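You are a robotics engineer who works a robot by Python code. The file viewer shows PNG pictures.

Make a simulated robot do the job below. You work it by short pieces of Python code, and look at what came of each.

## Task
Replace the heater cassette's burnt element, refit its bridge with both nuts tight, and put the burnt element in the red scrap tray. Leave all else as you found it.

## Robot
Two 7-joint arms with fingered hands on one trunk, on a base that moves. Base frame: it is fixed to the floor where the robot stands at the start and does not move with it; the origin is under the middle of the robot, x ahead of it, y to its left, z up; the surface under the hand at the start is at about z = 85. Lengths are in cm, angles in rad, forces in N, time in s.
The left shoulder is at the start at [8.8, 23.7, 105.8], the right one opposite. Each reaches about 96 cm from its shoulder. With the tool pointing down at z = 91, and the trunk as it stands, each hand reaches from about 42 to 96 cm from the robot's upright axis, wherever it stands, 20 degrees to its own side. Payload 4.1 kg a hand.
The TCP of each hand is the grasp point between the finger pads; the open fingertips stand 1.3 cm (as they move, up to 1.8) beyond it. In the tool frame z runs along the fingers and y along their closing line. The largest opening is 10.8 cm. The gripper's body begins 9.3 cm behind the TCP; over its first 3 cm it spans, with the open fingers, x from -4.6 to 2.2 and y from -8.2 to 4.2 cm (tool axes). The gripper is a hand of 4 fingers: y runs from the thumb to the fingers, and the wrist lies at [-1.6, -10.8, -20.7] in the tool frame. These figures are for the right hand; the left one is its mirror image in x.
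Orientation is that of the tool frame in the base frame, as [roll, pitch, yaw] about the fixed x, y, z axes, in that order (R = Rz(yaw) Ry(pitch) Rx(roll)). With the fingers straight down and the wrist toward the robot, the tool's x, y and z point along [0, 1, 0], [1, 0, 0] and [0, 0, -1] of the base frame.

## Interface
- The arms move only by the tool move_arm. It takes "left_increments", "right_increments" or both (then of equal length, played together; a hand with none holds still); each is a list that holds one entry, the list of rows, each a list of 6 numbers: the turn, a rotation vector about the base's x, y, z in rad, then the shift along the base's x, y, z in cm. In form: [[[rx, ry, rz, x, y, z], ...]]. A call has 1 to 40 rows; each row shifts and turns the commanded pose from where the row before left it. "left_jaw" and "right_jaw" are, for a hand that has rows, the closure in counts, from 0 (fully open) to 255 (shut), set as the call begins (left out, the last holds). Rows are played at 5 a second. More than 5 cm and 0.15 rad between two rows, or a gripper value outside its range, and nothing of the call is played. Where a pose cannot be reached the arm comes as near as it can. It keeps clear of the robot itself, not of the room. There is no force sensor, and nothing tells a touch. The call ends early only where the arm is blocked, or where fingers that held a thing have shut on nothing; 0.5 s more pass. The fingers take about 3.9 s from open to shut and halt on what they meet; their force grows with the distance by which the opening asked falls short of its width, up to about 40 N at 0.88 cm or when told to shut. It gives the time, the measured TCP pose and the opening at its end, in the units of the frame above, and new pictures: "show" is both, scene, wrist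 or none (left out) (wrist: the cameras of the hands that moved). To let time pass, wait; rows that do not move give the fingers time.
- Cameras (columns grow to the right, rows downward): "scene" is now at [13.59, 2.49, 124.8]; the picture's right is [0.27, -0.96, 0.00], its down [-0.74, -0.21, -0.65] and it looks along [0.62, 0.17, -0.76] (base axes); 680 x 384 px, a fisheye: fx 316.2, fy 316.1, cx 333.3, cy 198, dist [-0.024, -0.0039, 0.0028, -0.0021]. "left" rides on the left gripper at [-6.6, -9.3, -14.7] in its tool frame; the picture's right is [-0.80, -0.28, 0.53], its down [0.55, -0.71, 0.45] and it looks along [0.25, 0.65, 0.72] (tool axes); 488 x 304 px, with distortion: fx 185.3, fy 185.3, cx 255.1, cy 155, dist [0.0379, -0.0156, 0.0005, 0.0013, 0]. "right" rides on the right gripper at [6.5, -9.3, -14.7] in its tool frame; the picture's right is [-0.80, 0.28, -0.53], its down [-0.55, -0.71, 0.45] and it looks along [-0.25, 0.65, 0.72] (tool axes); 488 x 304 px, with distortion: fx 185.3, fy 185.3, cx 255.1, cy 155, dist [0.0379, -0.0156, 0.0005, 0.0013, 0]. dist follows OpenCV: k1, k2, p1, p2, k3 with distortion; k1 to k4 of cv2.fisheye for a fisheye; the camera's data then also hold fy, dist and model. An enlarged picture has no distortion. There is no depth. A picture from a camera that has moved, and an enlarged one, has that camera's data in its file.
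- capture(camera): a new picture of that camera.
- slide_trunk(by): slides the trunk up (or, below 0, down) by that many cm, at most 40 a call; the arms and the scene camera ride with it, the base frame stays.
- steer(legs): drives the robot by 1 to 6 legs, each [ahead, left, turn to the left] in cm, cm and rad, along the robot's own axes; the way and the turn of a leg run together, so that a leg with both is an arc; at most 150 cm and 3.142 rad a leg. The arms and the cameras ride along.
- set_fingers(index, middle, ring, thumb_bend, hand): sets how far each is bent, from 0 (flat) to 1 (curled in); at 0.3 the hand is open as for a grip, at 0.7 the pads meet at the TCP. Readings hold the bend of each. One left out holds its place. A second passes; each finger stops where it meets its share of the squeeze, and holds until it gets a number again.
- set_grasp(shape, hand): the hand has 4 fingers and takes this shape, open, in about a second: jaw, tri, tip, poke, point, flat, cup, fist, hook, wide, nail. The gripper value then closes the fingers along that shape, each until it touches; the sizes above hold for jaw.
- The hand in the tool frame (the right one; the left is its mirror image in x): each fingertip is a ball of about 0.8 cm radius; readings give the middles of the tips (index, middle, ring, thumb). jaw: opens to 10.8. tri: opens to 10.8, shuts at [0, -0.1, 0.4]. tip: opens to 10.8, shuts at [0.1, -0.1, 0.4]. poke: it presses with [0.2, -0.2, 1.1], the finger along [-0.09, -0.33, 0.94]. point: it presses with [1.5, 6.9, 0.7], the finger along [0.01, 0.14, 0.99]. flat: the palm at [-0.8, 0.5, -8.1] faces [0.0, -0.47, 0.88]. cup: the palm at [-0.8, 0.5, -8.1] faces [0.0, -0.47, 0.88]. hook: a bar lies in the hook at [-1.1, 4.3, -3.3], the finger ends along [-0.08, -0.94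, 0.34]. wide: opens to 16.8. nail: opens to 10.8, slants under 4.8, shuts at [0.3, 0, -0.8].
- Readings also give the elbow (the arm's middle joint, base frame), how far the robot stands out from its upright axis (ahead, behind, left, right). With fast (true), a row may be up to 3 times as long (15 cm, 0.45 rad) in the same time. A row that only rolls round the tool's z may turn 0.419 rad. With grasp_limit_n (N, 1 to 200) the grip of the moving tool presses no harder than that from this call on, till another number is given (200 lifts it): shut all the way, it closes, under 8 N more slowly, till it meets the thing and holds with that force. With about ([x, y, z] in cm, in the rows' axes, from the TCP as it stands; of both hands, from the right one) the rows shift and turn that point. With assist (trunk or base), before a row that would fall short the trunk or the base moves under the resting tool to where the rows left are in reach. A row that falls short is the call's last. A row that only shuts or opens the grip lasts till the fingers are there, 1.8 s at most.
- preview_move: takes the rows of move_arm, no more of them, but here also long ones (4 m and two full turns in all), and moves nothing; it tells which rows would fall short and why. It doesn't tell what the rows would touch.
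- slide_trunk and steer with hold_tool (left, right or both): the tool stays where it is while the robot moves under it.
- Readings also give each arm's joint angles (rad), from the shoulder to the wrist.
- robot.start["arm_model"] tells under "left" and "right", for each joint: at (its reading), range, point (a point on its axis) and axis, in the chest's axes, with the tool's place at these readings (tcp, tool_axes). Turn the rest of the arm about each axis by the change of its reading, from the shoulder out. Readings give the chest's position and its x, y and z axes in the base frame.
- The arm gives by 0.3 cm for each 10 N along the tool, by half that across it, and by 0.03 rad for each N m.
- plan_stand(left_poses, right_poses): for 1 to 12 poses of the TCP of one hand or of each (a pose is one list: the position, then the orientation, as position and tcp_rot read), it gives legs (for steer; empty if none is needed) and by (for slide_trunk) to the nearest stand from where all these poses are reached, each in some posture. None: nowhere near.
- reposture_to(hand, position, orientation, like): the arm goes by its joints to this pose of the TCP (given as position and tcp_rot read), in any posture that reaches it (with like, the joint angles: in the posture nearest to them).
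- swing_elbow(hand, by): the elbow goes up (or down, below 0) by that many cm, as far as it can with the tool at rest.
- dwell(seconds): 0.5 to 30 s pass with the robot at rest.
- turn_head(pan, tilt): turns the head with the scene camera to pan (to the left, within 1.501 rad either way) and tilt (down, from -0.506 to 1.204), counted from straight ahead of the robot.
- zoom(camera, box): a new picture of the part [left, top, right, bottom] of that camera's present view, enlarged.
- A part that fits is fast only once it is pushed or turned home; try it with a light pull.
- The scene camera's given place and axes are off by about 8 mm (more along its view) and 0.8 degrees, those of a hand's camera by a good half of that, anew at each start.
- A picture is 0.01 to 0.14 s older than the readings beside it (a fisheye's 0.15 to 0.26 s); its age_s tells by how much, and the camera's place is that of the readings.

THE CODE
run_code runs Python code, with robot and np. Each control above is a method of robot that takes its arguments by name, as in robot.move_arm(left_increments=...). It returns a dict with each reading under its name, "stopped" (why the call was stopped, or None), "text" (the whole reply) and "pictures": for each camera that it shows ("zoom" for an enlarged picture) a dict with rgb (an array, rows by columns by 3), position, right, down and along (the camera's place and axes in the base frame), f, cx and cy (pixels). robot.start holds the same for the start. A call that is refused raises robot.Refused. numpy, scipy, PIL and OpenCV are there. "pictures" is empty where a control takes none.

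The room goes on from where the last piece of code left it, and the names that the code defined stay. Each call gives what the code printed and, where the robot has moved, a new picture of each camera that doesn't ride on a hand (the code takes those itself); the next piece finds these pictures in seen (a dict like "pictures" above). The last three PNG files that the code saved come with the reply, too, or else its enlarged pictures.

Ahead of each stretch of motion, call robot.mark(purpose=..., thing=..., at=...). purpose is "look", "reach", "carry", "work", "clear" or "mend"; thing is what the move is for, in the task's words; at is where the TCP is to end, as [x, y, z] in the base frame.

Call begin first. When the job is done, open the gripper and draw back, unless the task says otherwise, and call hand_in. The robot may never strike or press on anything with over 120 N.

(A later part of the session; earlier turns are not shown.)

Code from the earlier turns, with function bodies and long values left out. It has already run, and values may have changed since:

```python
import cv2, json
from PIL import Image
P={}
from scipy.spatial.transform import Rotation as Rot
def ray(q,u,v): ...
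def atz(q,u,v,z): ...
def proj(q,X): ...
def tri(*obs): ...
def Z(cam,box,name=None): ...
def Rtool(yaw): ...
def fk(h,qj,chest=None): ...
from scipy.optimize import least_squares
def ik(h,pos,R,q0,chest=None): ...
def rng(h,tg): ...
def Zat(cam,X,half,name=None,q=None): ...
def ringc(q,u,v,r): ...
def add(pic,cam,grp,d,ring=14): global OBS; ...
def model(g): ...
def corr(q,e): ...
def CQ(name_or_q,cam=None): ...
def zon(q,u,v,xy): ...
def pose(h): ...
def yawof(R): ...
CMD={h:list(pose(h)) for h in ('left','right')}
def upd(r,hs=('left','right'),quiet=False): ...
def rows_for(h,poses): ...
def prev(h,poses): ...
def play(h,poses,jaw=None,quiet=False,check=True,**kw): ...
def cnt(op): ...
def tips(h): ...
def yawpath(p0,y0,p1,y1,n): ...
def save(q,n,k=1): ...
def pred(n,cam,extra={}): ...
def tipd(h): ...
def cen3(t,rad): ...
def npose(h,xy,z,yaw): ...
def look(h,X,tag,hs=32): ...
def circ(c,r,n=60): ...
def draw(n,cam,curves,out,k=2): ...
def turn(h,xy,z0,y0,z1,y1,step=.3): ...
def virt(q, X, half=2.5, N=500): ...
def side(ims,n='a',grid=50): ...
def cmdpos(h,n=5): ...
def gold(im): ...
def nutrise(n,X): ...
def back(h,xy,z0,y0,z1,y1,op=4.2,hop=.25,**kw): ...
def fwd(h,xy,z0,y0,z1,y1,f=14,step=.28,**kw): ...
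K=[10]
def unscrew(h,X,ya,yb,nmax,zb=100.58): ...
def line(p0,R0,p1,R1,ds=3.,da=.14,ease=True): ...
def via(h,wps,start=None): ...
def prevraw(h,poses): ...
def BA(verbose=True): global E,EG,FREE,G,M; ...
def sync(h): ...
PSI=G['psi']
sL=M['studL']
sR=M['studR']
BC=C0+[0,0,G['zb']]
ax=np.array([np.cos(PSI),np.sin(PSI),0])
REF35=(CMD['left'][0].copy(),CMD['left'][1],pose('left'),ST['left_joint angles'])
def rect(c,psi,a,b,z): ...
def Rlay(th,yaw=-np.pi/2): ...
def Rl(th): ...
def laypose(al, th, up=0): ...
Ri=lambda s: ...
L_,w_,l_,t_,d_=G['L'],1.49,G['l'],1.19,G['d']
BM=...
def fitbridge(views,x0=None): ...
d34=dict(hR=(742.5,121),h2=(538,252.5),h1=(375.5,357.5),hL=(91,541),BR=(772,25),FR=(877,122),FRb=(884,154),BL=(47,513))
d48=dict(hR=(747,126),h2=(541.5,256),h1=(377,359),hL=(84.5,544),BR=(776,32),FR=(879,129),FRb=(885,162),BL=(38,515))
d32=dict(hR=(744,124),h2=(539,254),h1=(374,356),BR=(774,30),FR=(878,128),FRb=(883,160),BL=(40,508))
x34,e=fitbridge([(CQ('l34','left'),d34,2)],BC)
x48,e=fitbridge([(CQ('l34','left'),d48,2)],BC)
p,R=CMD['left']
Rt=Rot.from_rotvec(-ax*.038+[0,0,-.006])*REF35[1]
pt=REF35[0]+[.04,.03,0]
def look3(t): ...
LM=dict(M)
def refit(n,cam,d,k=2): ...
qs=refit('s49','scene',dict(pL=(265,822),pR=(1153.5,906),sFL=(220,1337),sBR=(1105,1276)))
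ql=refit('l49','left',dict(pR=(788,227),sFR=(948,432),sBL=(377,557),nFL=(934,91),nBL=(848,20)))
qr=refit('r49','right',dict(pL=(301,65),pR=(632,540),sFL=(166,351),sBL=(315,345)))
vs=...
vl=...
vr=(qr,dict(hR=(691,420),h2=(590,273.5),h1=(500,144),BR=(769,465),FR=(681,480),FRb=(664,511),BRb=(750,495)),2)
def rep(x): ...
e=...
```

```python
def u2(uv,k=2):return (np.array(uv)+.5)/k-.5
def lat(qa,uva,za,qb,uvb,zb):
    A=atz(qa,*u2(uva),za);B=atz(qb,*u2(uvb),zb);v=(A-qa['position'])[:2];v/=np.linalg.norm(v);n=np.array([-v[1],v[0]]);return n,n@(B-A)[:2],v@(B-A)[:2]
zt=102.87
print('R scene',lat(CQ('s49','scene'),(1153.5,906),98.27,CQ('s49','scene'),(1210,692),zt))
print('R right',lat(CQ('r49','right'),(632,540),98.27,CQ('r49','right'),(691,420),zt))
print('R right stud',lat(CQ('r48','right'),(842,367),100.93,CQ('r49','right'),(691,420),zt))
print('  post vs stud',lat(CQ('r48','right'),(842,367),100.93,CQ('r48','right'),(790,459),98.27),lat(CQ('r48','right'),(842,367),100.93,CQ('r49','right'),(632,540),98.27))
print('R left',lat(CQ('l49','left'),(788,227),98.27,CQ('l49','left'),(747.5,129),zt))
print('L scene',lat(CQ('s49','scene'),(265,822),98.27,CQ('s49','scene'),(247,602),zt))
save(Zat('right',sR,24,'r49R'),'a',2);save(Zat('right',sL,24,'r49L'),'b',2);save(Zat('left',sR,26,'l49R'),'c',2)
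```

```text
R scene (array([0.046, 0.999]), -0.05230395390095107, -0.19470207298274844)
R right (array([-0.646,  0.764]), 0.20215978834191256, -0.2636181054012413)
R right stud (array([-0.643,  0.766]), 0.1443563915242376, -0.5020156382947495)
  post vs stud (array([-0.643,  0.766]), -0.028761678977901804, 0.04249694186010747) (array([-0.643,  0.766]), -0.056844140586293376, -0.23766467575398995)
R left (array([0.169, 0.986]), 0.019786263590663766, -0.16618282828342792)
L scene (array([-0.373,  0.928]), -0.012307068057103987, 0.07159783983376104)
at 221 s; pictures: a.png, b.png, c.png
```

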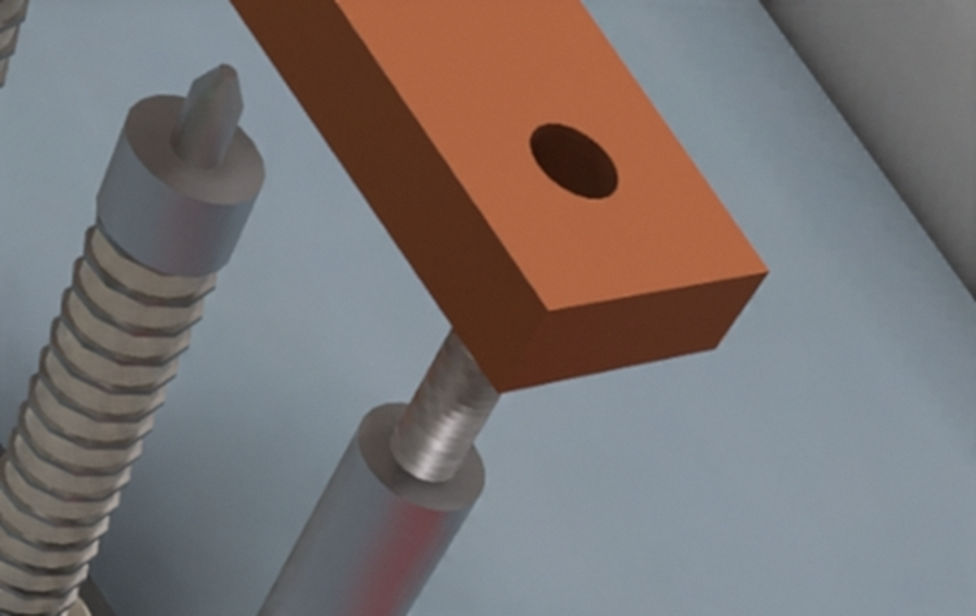

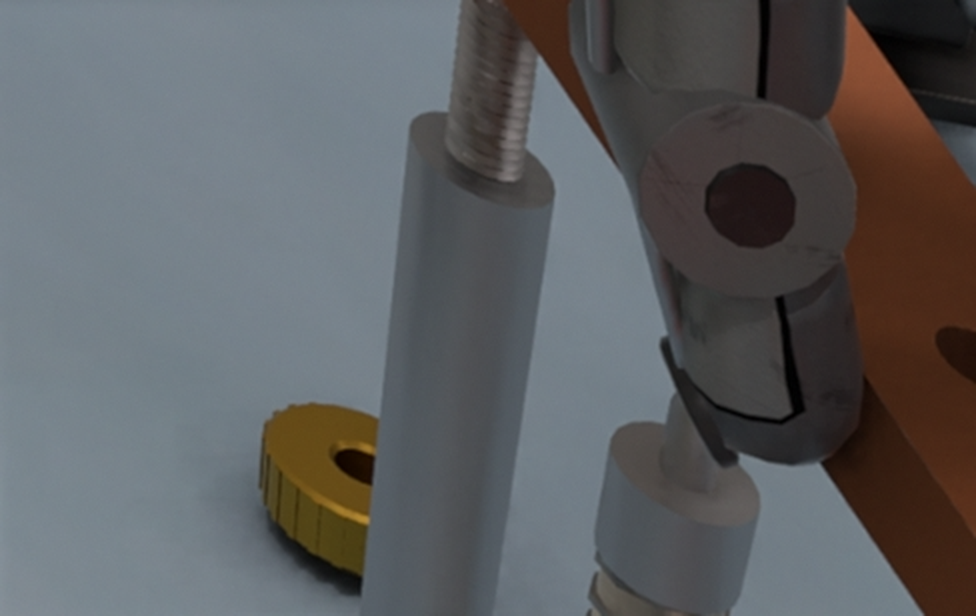

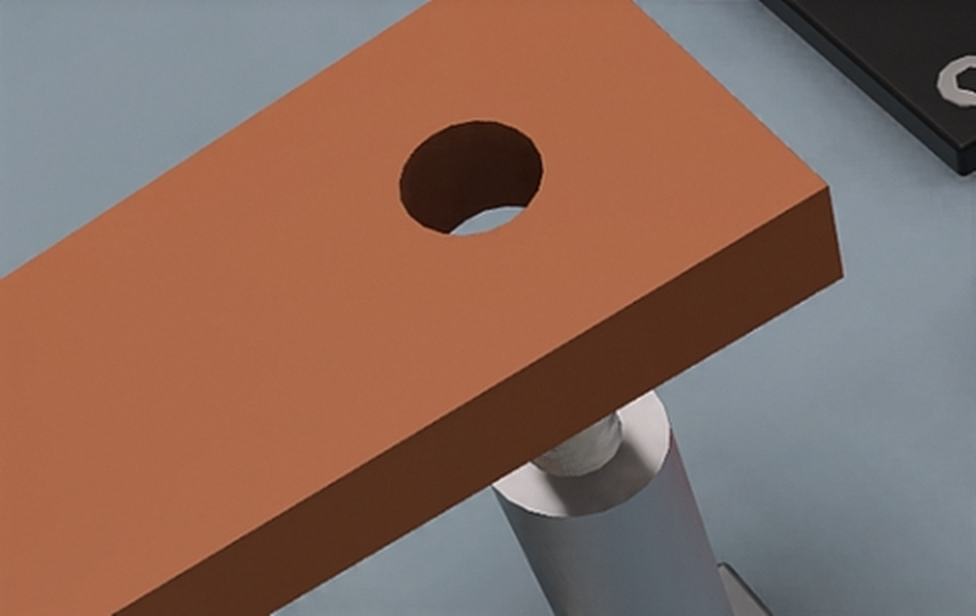

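```python
q=CQ('r49R','right');print(lat(q,(421,457),98.27,q,(574,161),zt));q=CQ('l49R','left');print(lat(q,(581,447),98.27,q,(471,178),zt))
p,R=CMD['left'];R2=Rot.from_rotvec([0,0,.013])*R
play('left',[(p+[.1,0,-.25],R2),(p+[.1,0,-.5],R2)])
def look4(t):
    Zat('scene',sL+[0,0,-.5],30,'s%sL'%t);Zat('scene',sR+[0,0,-.5],30,'s%sR'%t);Zat('right',sR,24,'r%sR'%t);Zat('left',sR,26,'l%sR'%t);Zat('left',sL,26,'l%sL'%t);Zat('right',BC+[0,-1,1],60,'r'+t)
    side([P['s%sL'%t]['rgb'],P['s%sR'%t]['rgb']],'a',0)
    up=lambda n:cv2.resize(P[n]['rgb'],None,fx=2,fy=2,interpolation=cv2.INTER_CUBIC)
    Image.fromarray(np.concatenate([up('r%sR'%t),up('r'+t)],0)).save('b.png');Image.fromarray(np.concatenate([up('l%sR'%t),up('l%sL'%t)],0)).save('c.png')
look4('50');K[0]=50
```

```text
(array([-0.647,  0.762]), 0.13715278020233132, -0.2200110946825275)
(array([0.168, 0.986]), 0.012759755113544328, -0.11168484339379108)
t 221.7 left [ 42.97  20.37 101.96] err [ 0.152 -0.08  -0.04 ] rot [-0.003  0.003  0.117] rerr [ 0.005  0.003 -0.007] open 2.76 
   tips [[-1.01, 1.9, 0.38], [1.02, 1.8, 0.28], [2.71, -0.44, -7.13], [0.09, -2.36, 0.27]] q [2.334, 1.094, -1.934, 2.417, 1.395, -1.154, 1.908] elbow [20.03, 51.21, 134.29]
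at 222 s; pictures: scene, a.png, b.png, c.png
```

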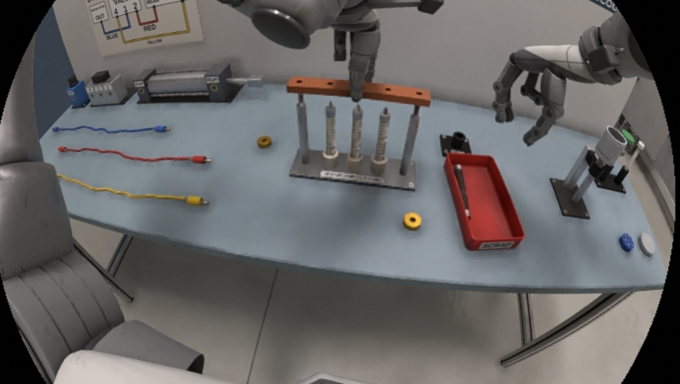

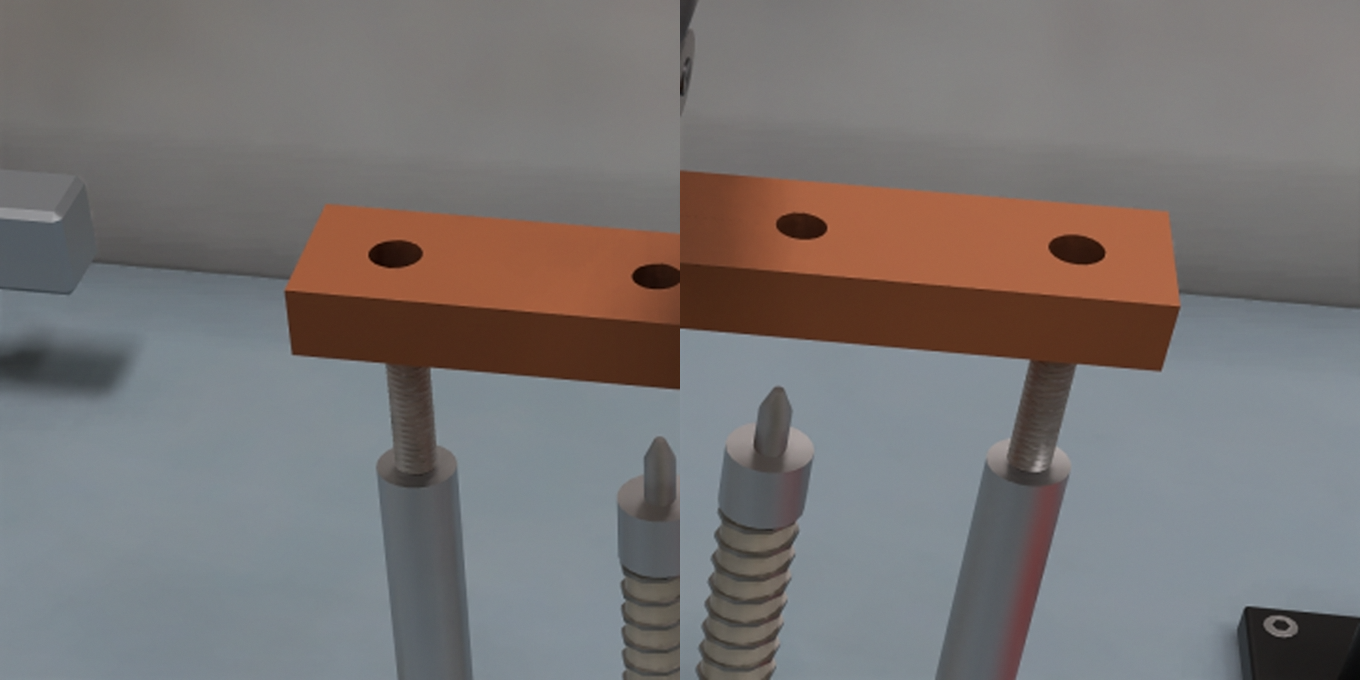

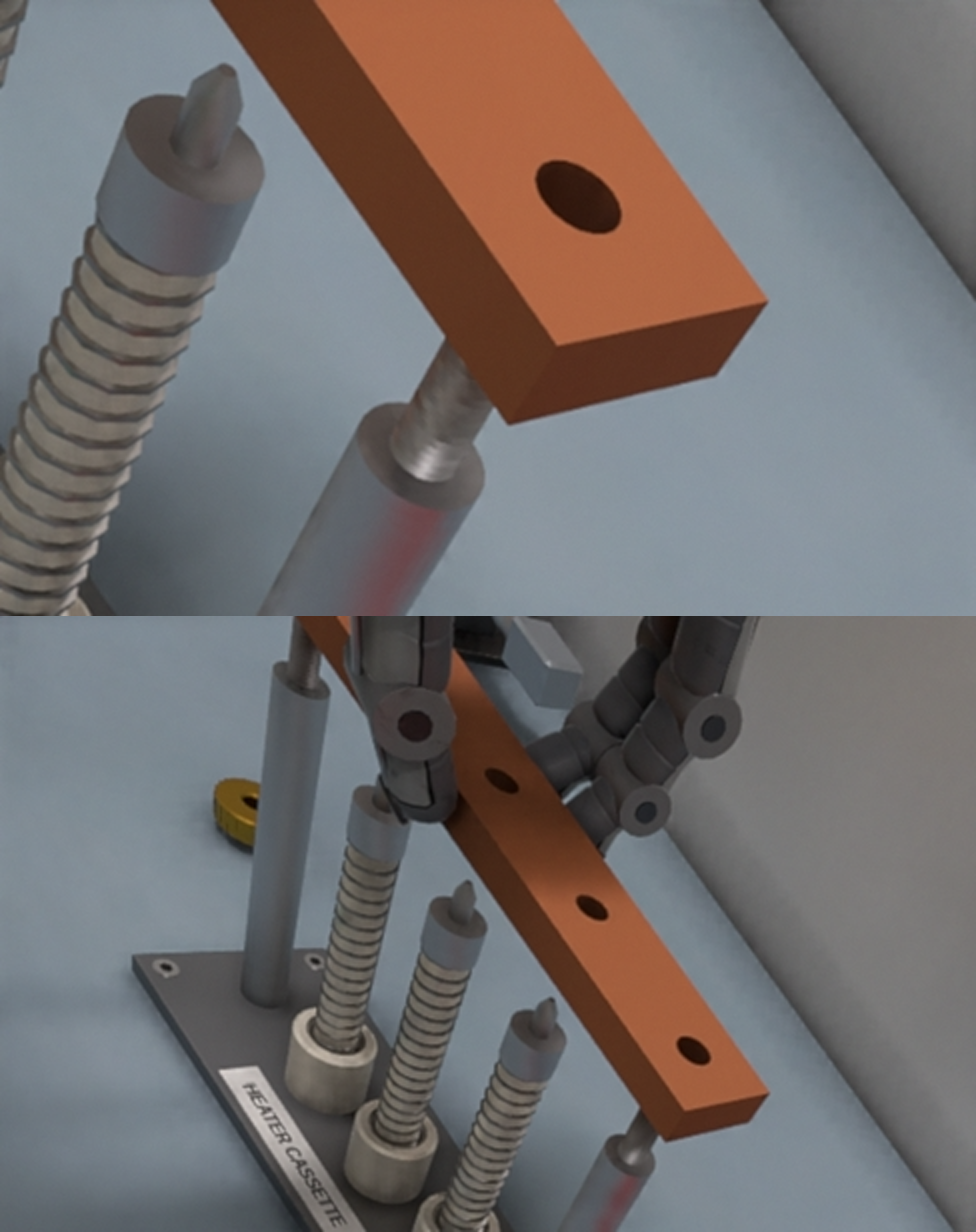

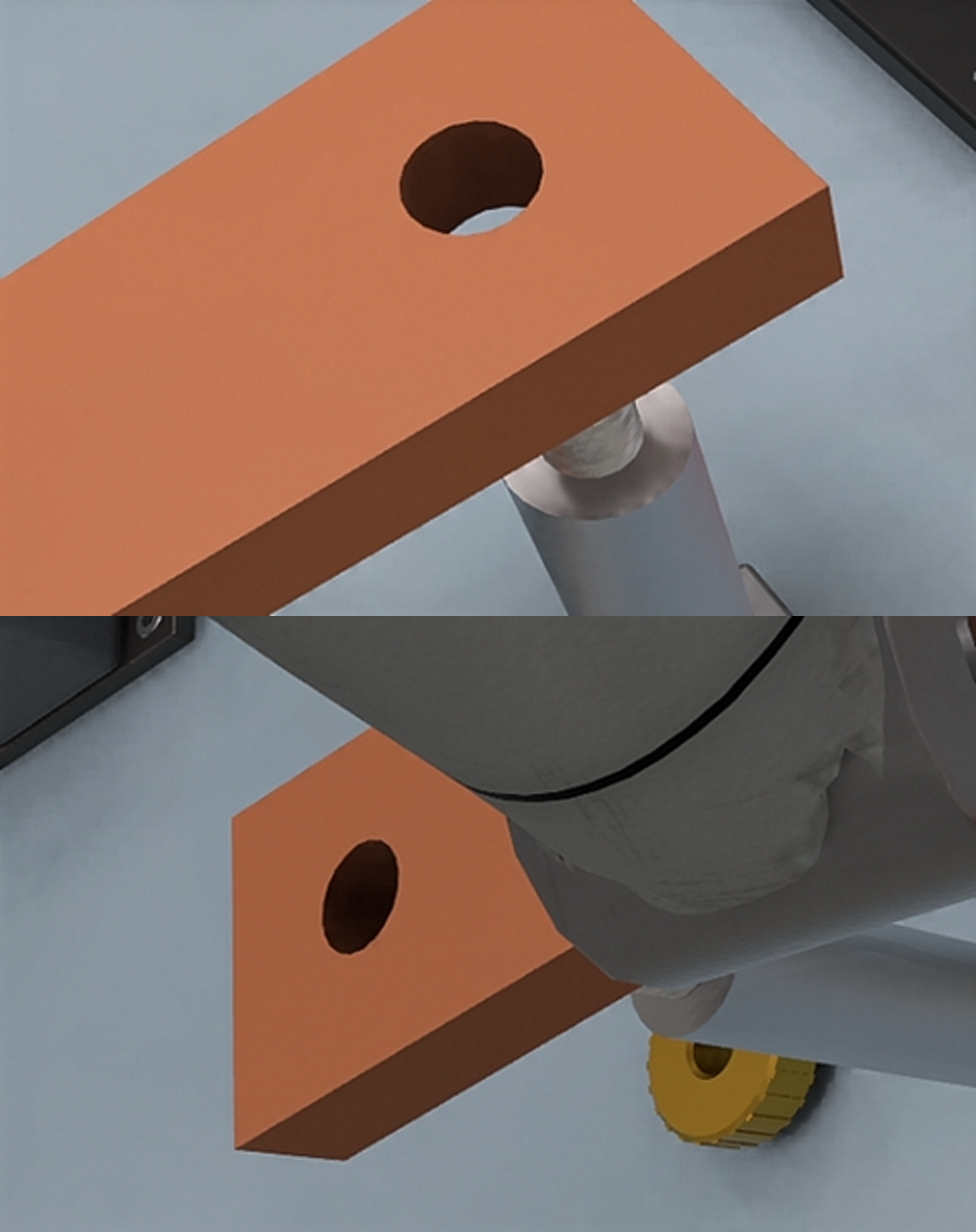

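```python
def lat2(n,cam,uva,za,uvb,zb,k):
    q=CQ(n,cam);f=lambda uv:(np.array(uv)+.5)*2/k-.5
    r=lat(q,f(uva),za,q,f(uvb),zb);print(n,r[0],round(r[1],3),round(r[2],3));return r
zt=102.3
a=[lat2('s50R','scene',(1028-680,462),98.27,(1077-680,249.5),zt,1),lat2('r50R','right',(421,457),98.27,(578.5,197),zt,2),lat2('l50R','left',(599,447),98.27,(471,178),zt,2)]
print('R',np.linalg.lstsq([x[0] for x in a],[x[1] for x in a],rcond=None)[0])
a=[lat2('s50L','scene',(416.5,466),98.27,(395.5,254),zt,1),lat2('l50L','left',(683,966-616),98.27,(360,897-616),zt,2)]
print('L',np.linalg.lstsq([x[0] for x in a],[x[1] for x in a],rcond=None)[0])
q=CQ('l50L','left');draw('l50L','left',[circ(atz(q,*u2((683,966-616)),98.27),.8)],'a')
q=CQ('l50R','left');draw('l50R','left',[circ(atz(q,*u2((599,447)),98.27),.8)],'b')
```

```text
s50R [0.046 0.999] 0.062 0.203
r50R [-0.647  0.762] -0.066 0.116
l50R [0.168 0.986] 0.145 0.253
R [0.208 0.084]
s50L [-0.373  0.928] 0.052 0.277
l50L [-0.912  0.411] -0.057 0.183
L [0.107 0.099]
at 222 s; pictures: a.png, b.png
```

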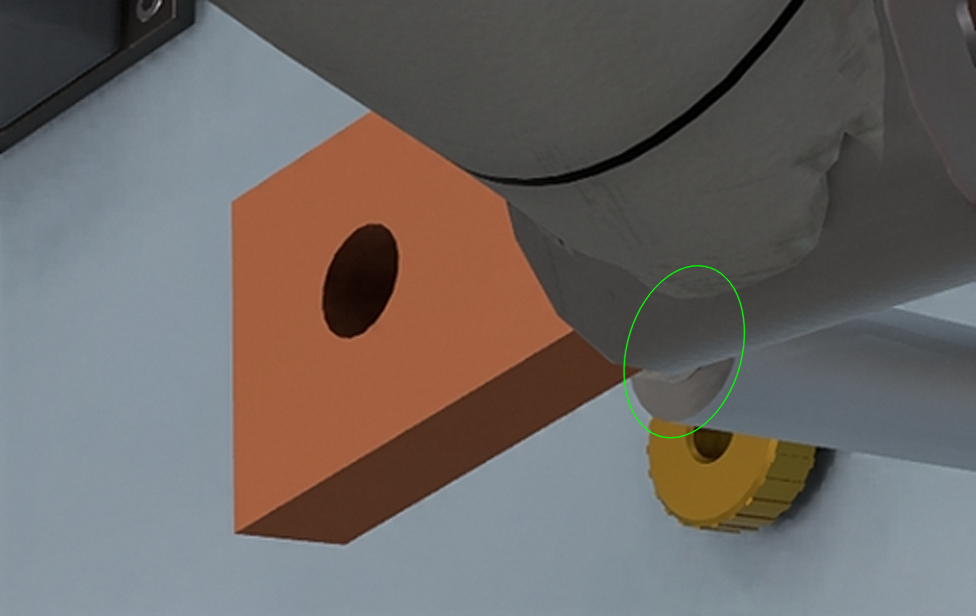

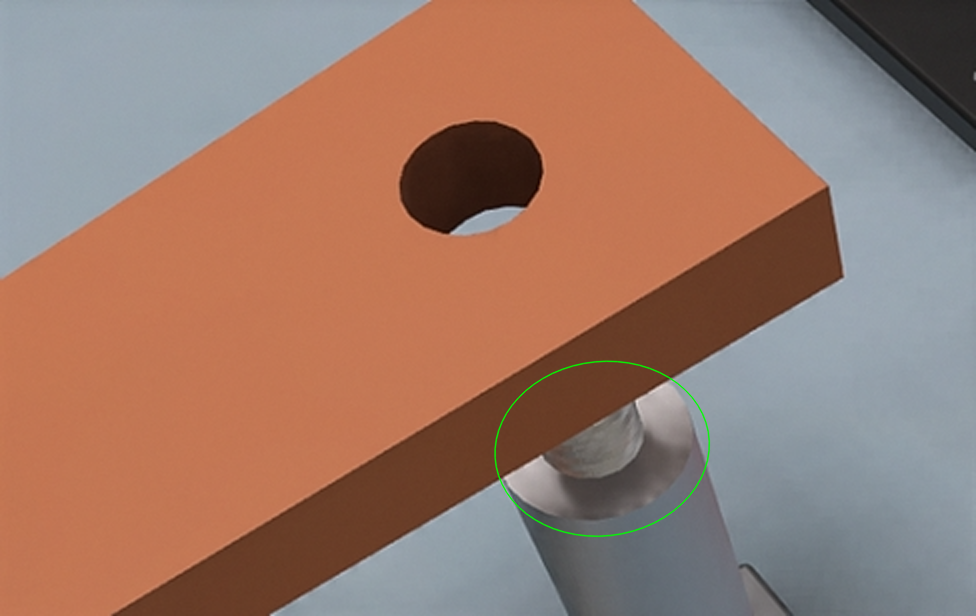

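```python
p,R=CMD['left'];R2=Rot.from_rotvec([0,0,-.004])*R;c=np.array([-.11,-.07,0])
robot.mark(purpose='work',thing='bridge',at=[42.7,20.38,99.0])
play('left',[(p+c,R2),(p+c+[0,0,-.2],R2),(p+c+[0,0,-.45],R2),(p+c+[0,0,-.7],R2)])
look4('51');K[0]=51
```

```text
t 222.9 left [ 42.85  20.46 101.32] err [0.142 0.08  0.02 ] rot [-0.003  0.003  0.117] rerr [ 0.005  0.003 -0.003] open 2.76 
   tips [[-1.01, 1.9, 0.38], [0.98, 1.88, 0.32], [2.71, -0.44, -7.13], [0.09, -2.36, 0.27]] q [2.32, 1.089, -1.937, 2.426, 1.372, -1.154, 1.929] elbow [20.77, 51.4, 133.82]
at 223 s; pictures: scene, a.png, b.png, c.png
```

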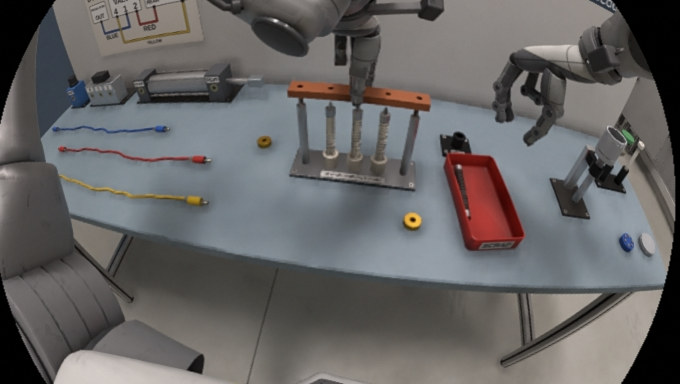

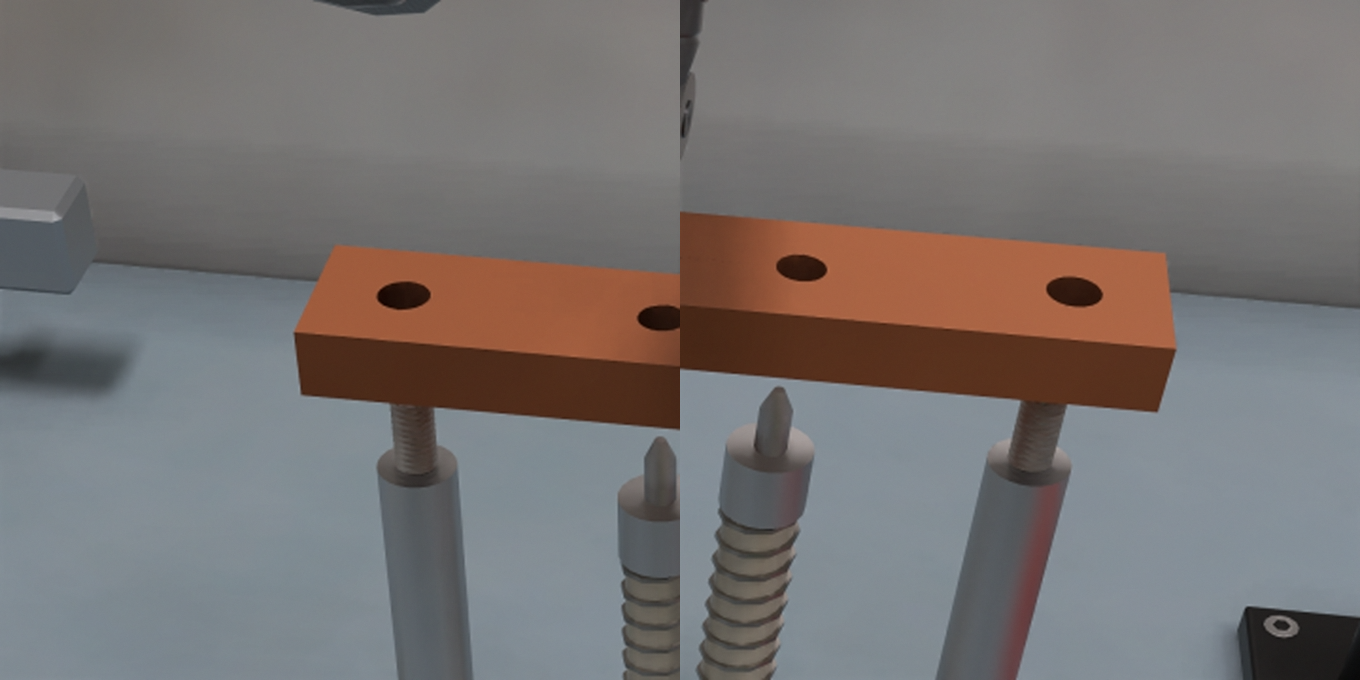

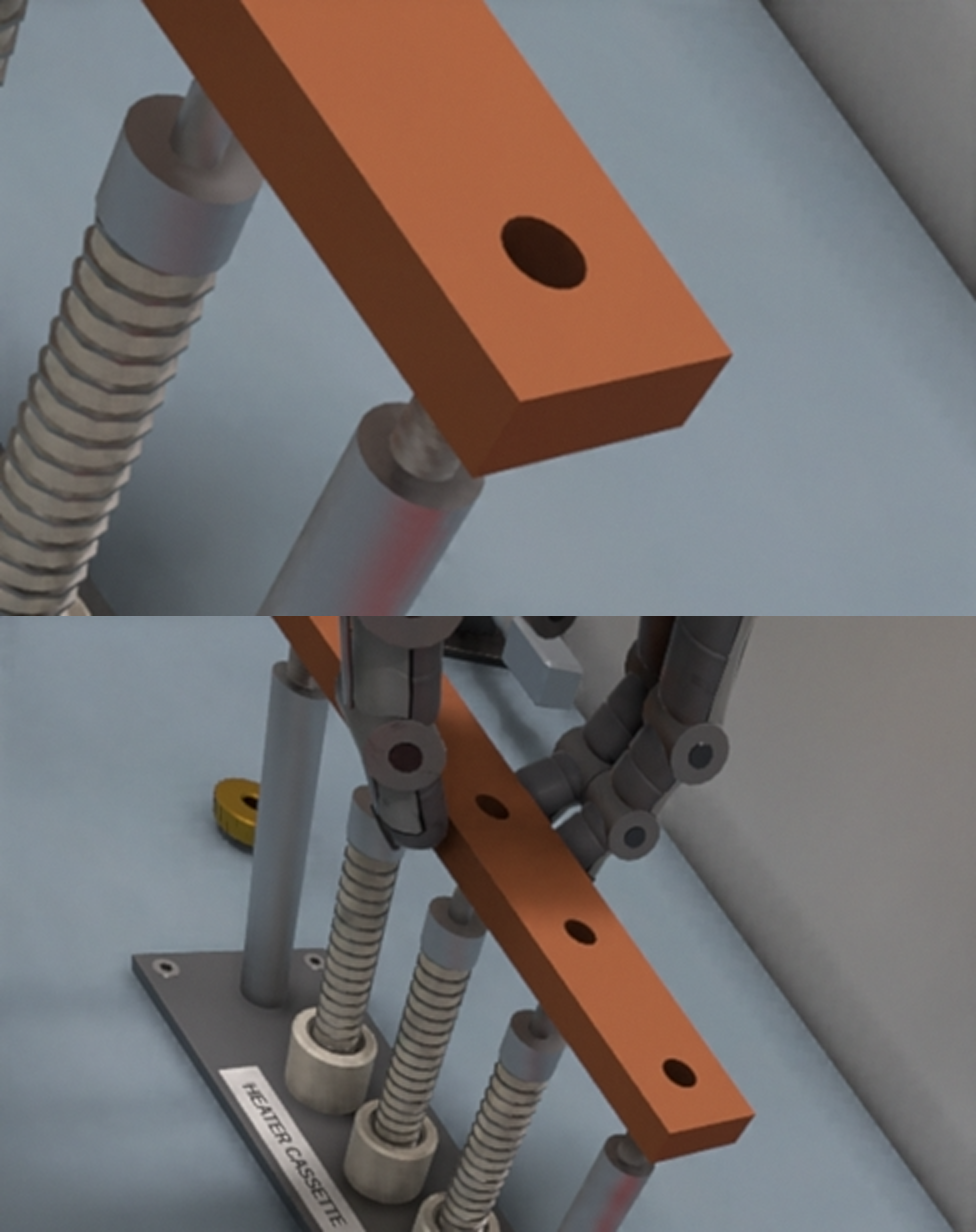

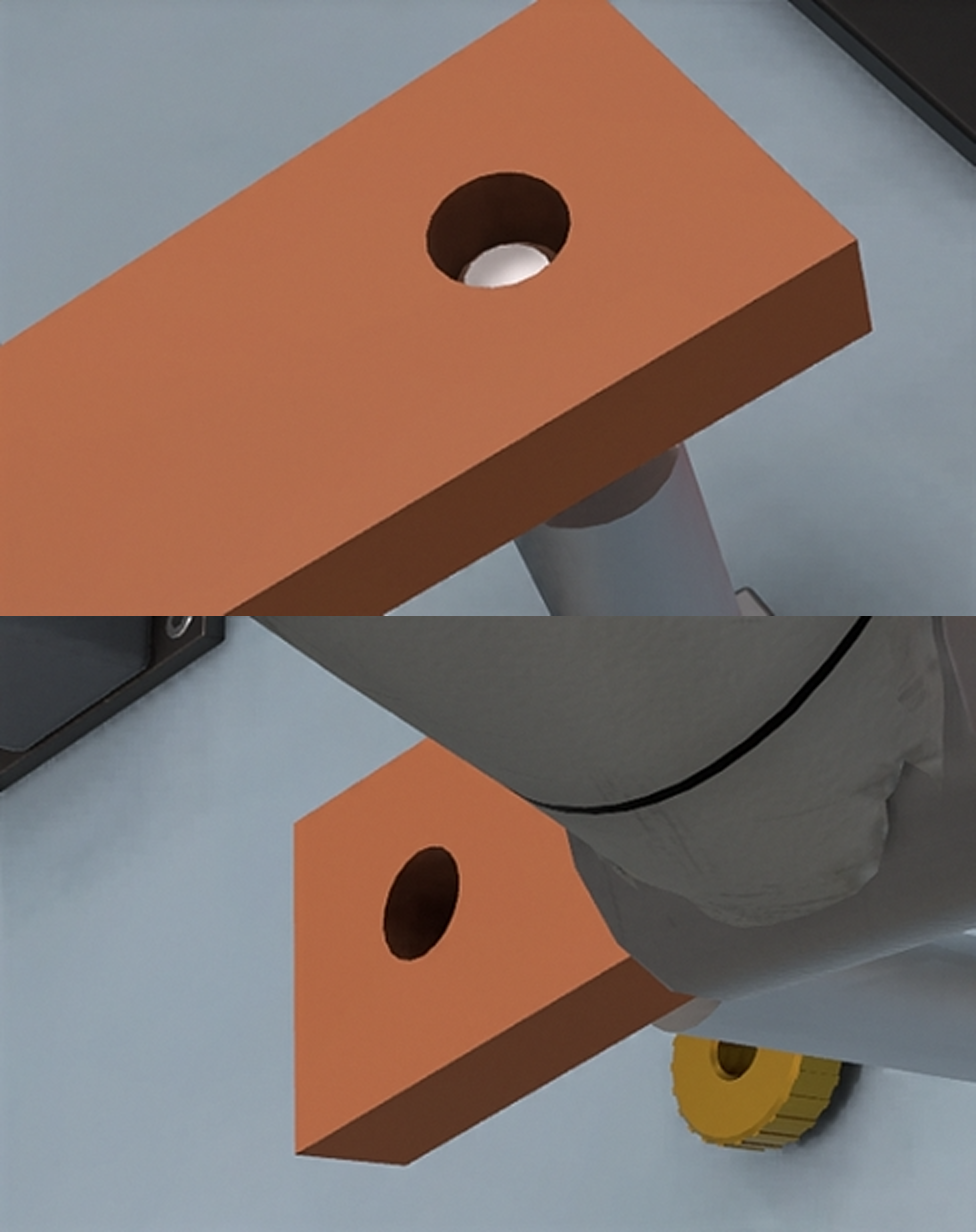

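```python
p,R=CMD['left']
play('left',via('left',[(np.r_[p[0]-.03,p[1],98.95],R,.3)]))
look3('52');K[0]=52
```

```text
t 225.1 left [42.77 20.4  99.02] err [0.092 0.02  0.07 ] rot [-0.003  0.002  0.114] rerr [ 0.005  0.002 -0.006] open 2.76 
   tips [[-1.01, 1.9, 0.38], [1.05, 1.8, 0.28], [2.71, -0.44, -7.13], [0.09, -2.36, 0.27]] q [2.279, 1.075, -1.96, 2.449, 1.297, -1.147, 1.981] elbow [21.93, 51.11, 133.14]
at 225 s; pictures: scene, a.png, b.png, c.png
```

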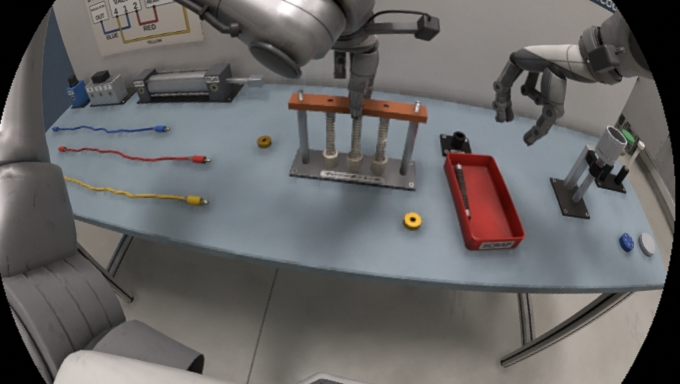

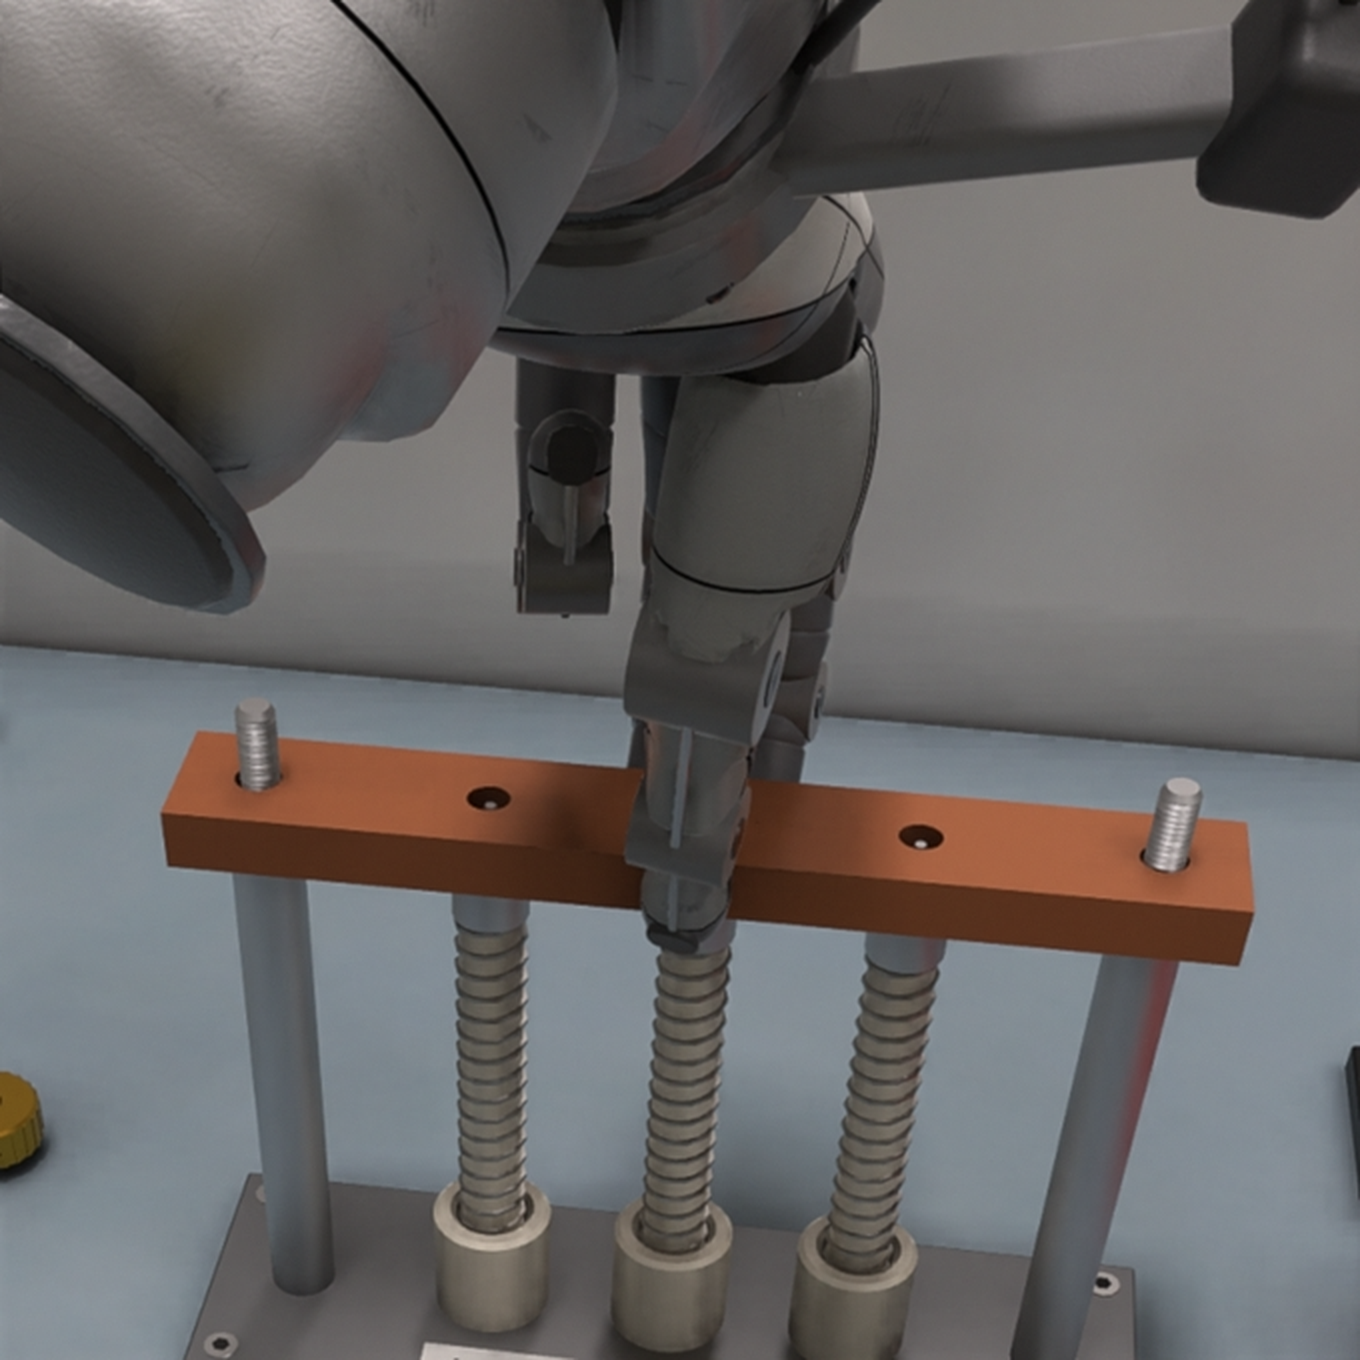

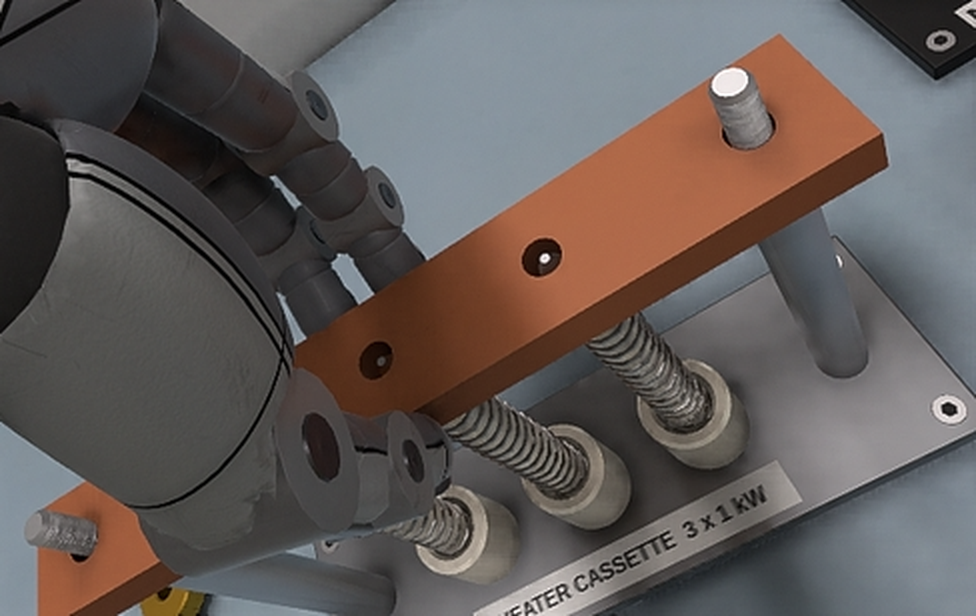

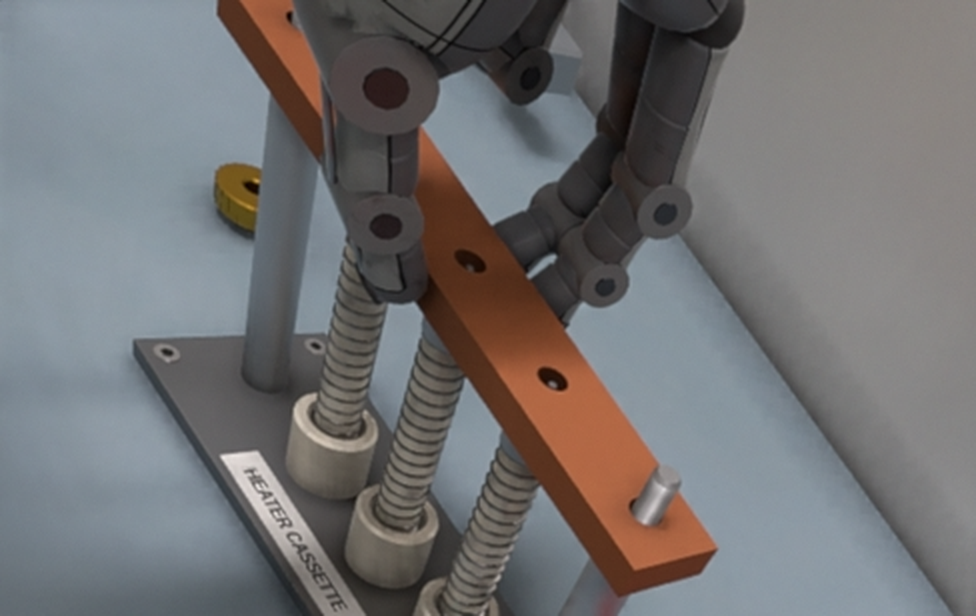

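```python
ZT=85.5;NL=atz(CQ('l48','left'),*u2((852,509)),ZT+1.45);print(NL)
p,R=CMD['left']
robot.mark(purpose='clear',thing='bridge',at=[42.7,20.4,103])
play('left',[(p,R)]+via('left',[(p+[0,0,3.6],R,1.3)]),jaw=cnt(4.4))
g=npose('left',NL,86.7,-.3)
robot.mark(purpose='reach',thing='left bridge nut',at=[float(x) for x in g[0]])
pp=via('left',[([42.9,22.5,104.3],Rtool(.08)),([44.4,35.5,104.2],Rtool(-.1),3.6),([44.8,38.3,100.5],Rtool(-.2)),(g[0]+[0,0,3],g[1],3.5),(g[0],g[1],.8)])
play('left',pp)
look('left',NL,'53');K[0]=53
side([virt(CQ('s53','scene'),NL,4)]);draw('l53','left',[circ(NL,1.35),pose('left')[0]+[0,0,NL[2]-pose('left')[0][2]]],'b')
```

```text
[44.769 38.864 86.95 ]
t 227.3 left [ 42.72  20.29 102.63] err [ 0.042 -0.09   0.08 ] rot [-0.006  0.003  0.108] rerr [ 0.002  0.003 -0.012] open 4.49 
   tips [[-0.89, 2.87, 0.44], [0.99, 2.91, 0.46], [2.69, -0.71, -6.0], [0.32, -3.02, 0.22]] q [2.353, 1.098, -1.937, 2.414, 1.412, -1.143, 1.892] elbow [19.88, 51.38, 134.73]
t 230.8 left [44.79 38.82 86.88] err [0.05  0.051 0.18 ] rot [ 0.001  0.006 -0.304] rerr [ 0.003  0.005 -0.004] open 4.49 
   tips [[-0.89, 2.87, 0.44], [0.99, 2.91, 0.46], [2.69, -0.71, -6.0], [0.32, -3.02, 0.22]] q [1.89, 1.567, -2.164, 2.402, 0.843, -0.681, 1.255] elbow [12.79, 66.73, 120.85]
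at 231 s; pictures: scene, a.png, b.png
```

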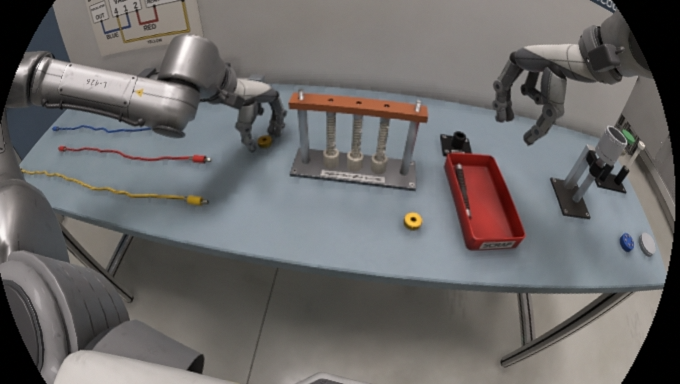

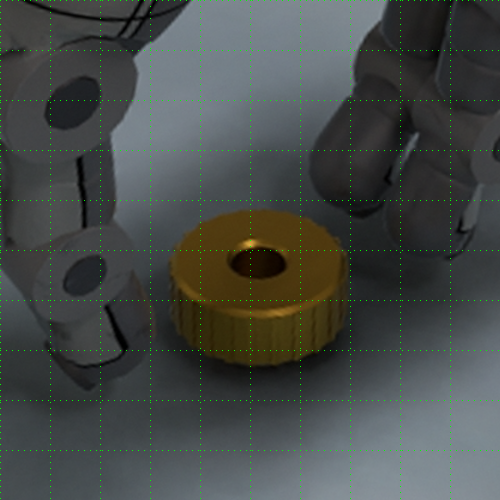

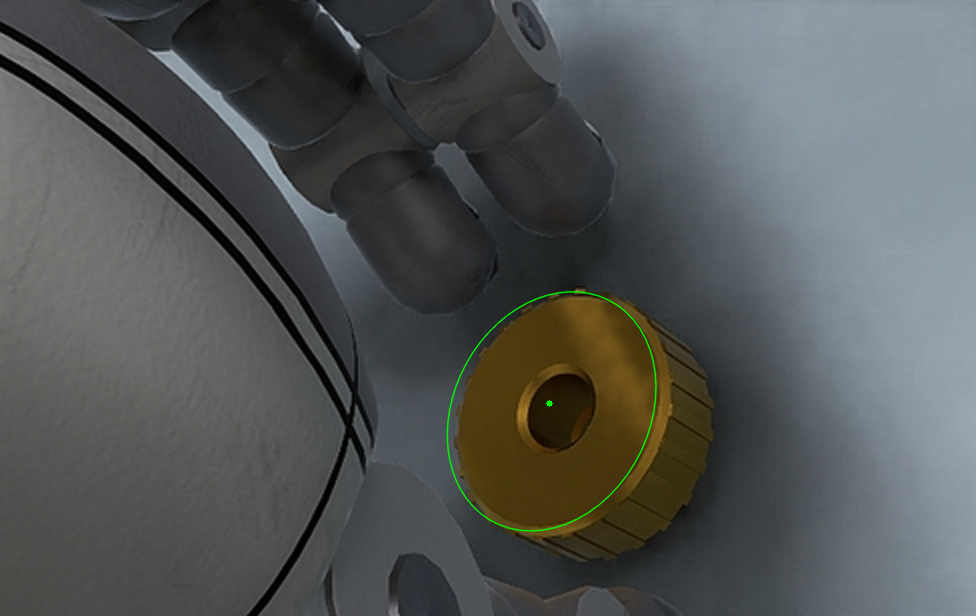

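```python
p,R=CMD['left']
play('left',[(p,R)],jaw=255,grasp_limit_n=14);look('left',NL,'54')
g=npose('left',sL,102.8,1.85)
robot.mark(purpose='carry',thing='left bridge nut',at=[float(sL[0]),float(sL[1]),101.4])
pp=via('left',[(p+[0,0,2.4],R,.8),([45,39.3,95],Rtool(.1)),([43.5,37,103.6],Rtool(1.1)),(g[0]+[.2,1,1],Rtool(1.75)),(g[0],g[1],.6)])
play('left',pp)
look('left',sL+[0,0,1],'55');K[0]=55
side([virt(CQ('s55','scene'),sL+[0,0,1],2.5,1000)],grid=100);save(P['l54'],'b',2);save(P['l55'],'c',2)
```

```text
t 232.7 left [44.78 38.84 86.87] err [0.04  0.071 0.17 ] rot [ 0.001  0.006 -0.304] rerr [ 0.003  0.005 -0.004] open 1.81 
   tips [[-1.0, 1.57, 0.48], [0.92, 1.55, 0.29], [2.73, -0.66, -6.59], [0.09, -1.99, 0.33]] q [1.89, 1.567, -2.164, 2.4, 0.845, -0.681, 1.255] elbow [12.79, 66.73, 120.85]
STOPPED stopped in row 5 (left hand): the held thing left the tool; the commanded pose is now the measured one time_s: 234.1
left_position: [44.94, 39.07, 91.74]
left_tcp_rot: [-3.139, 0.0, 1.435]
left_opening: 0.0
left_shape: tri
left_bend: [0.69, 0.71, 0.95, 0.69]
left_fingertips: [[-0.93, 0.79, 0.38], [1.06, 0.51, 0.36], [2.72, -0.86, -6.01], [-0.1, -0.85, 0.27]]
left_joint angles: [1.998, 1.588, -2.11, 2.435, 0.99, -0.848, 1.335]
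left_elbow: [11.71, 66.4, 122.31]
right_position: [39.1, -2.21, 103.34]
right_tcp_rot: [3.136, 0.001, 2.167]
right_opening: 3.33
right_shape: tri
right_bend: [0.57, 0.58, 0.95, 0.57]
right_fingertips: [[0.84, 2.43, 0.42], [-0.89, 2.36, 0.38], [-2.63, -0.7, -5.95], [-0.27, -2.48, 0.3]]
right_joint angles: [2.281, 1.335, -1.915, 2.091, -1.311, 0.805, -2.574]
right_elbow: [16.01, -38.71, 130.7]
left joints allow a turn about the tool's z of: [4.014, -1.92]
trunk travel left (down, up): [-55.6, 38.4]
robot x, y, heading: [-10.37, 10.34, -0.001]
stands out: [60.0, 28.9, 64.5, 56.9]
chest position: [-9.69, 9.97, 104.87]
chest axes: [[1.0, 0.0001, -0.0033], [-0.0001, 1.0, -0.0004], [0.0033, 0.0004, 1.0]]
head pan, tilt: [0.272, 0.866]
stopped in row 5 (left hand): the held thing left the tool; the commanded pose is now the measured one
t 234.1 left [44.94 39.07 91.74] err [  3.164   9.991 -11.06 ] rot [ 0.     0.003 -0.136] rerr [-0.002  0.002 -1.986] open 0.0 
   tips [[-0.93, 0.79, 0.38], [1.06, 0.51, 0.36], [2.72, -0.86, -6.01], [-0.1, -0.85, 0.27]] q [1.998, 1.588, -2.11, 2.435, 0.99, -0.848, 1.335] elbow [11.71, 66.4, 122.31]
Traceback (most recent call last):
  File "code65", line 7, in <module>
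    play('left',pp)
    ~~~~^^^^^^^^^^^
  File "code10", line 38, in play
    if r.get('stopped'):raise RuntimeError('stopped')
                        ^^^^^^^^^^^^^^^^^^^^^^^^^^^^^
RuntimeError: stopped
at 234 s; pictures: scene, 507_zoom.png, 508_zoom.png
```

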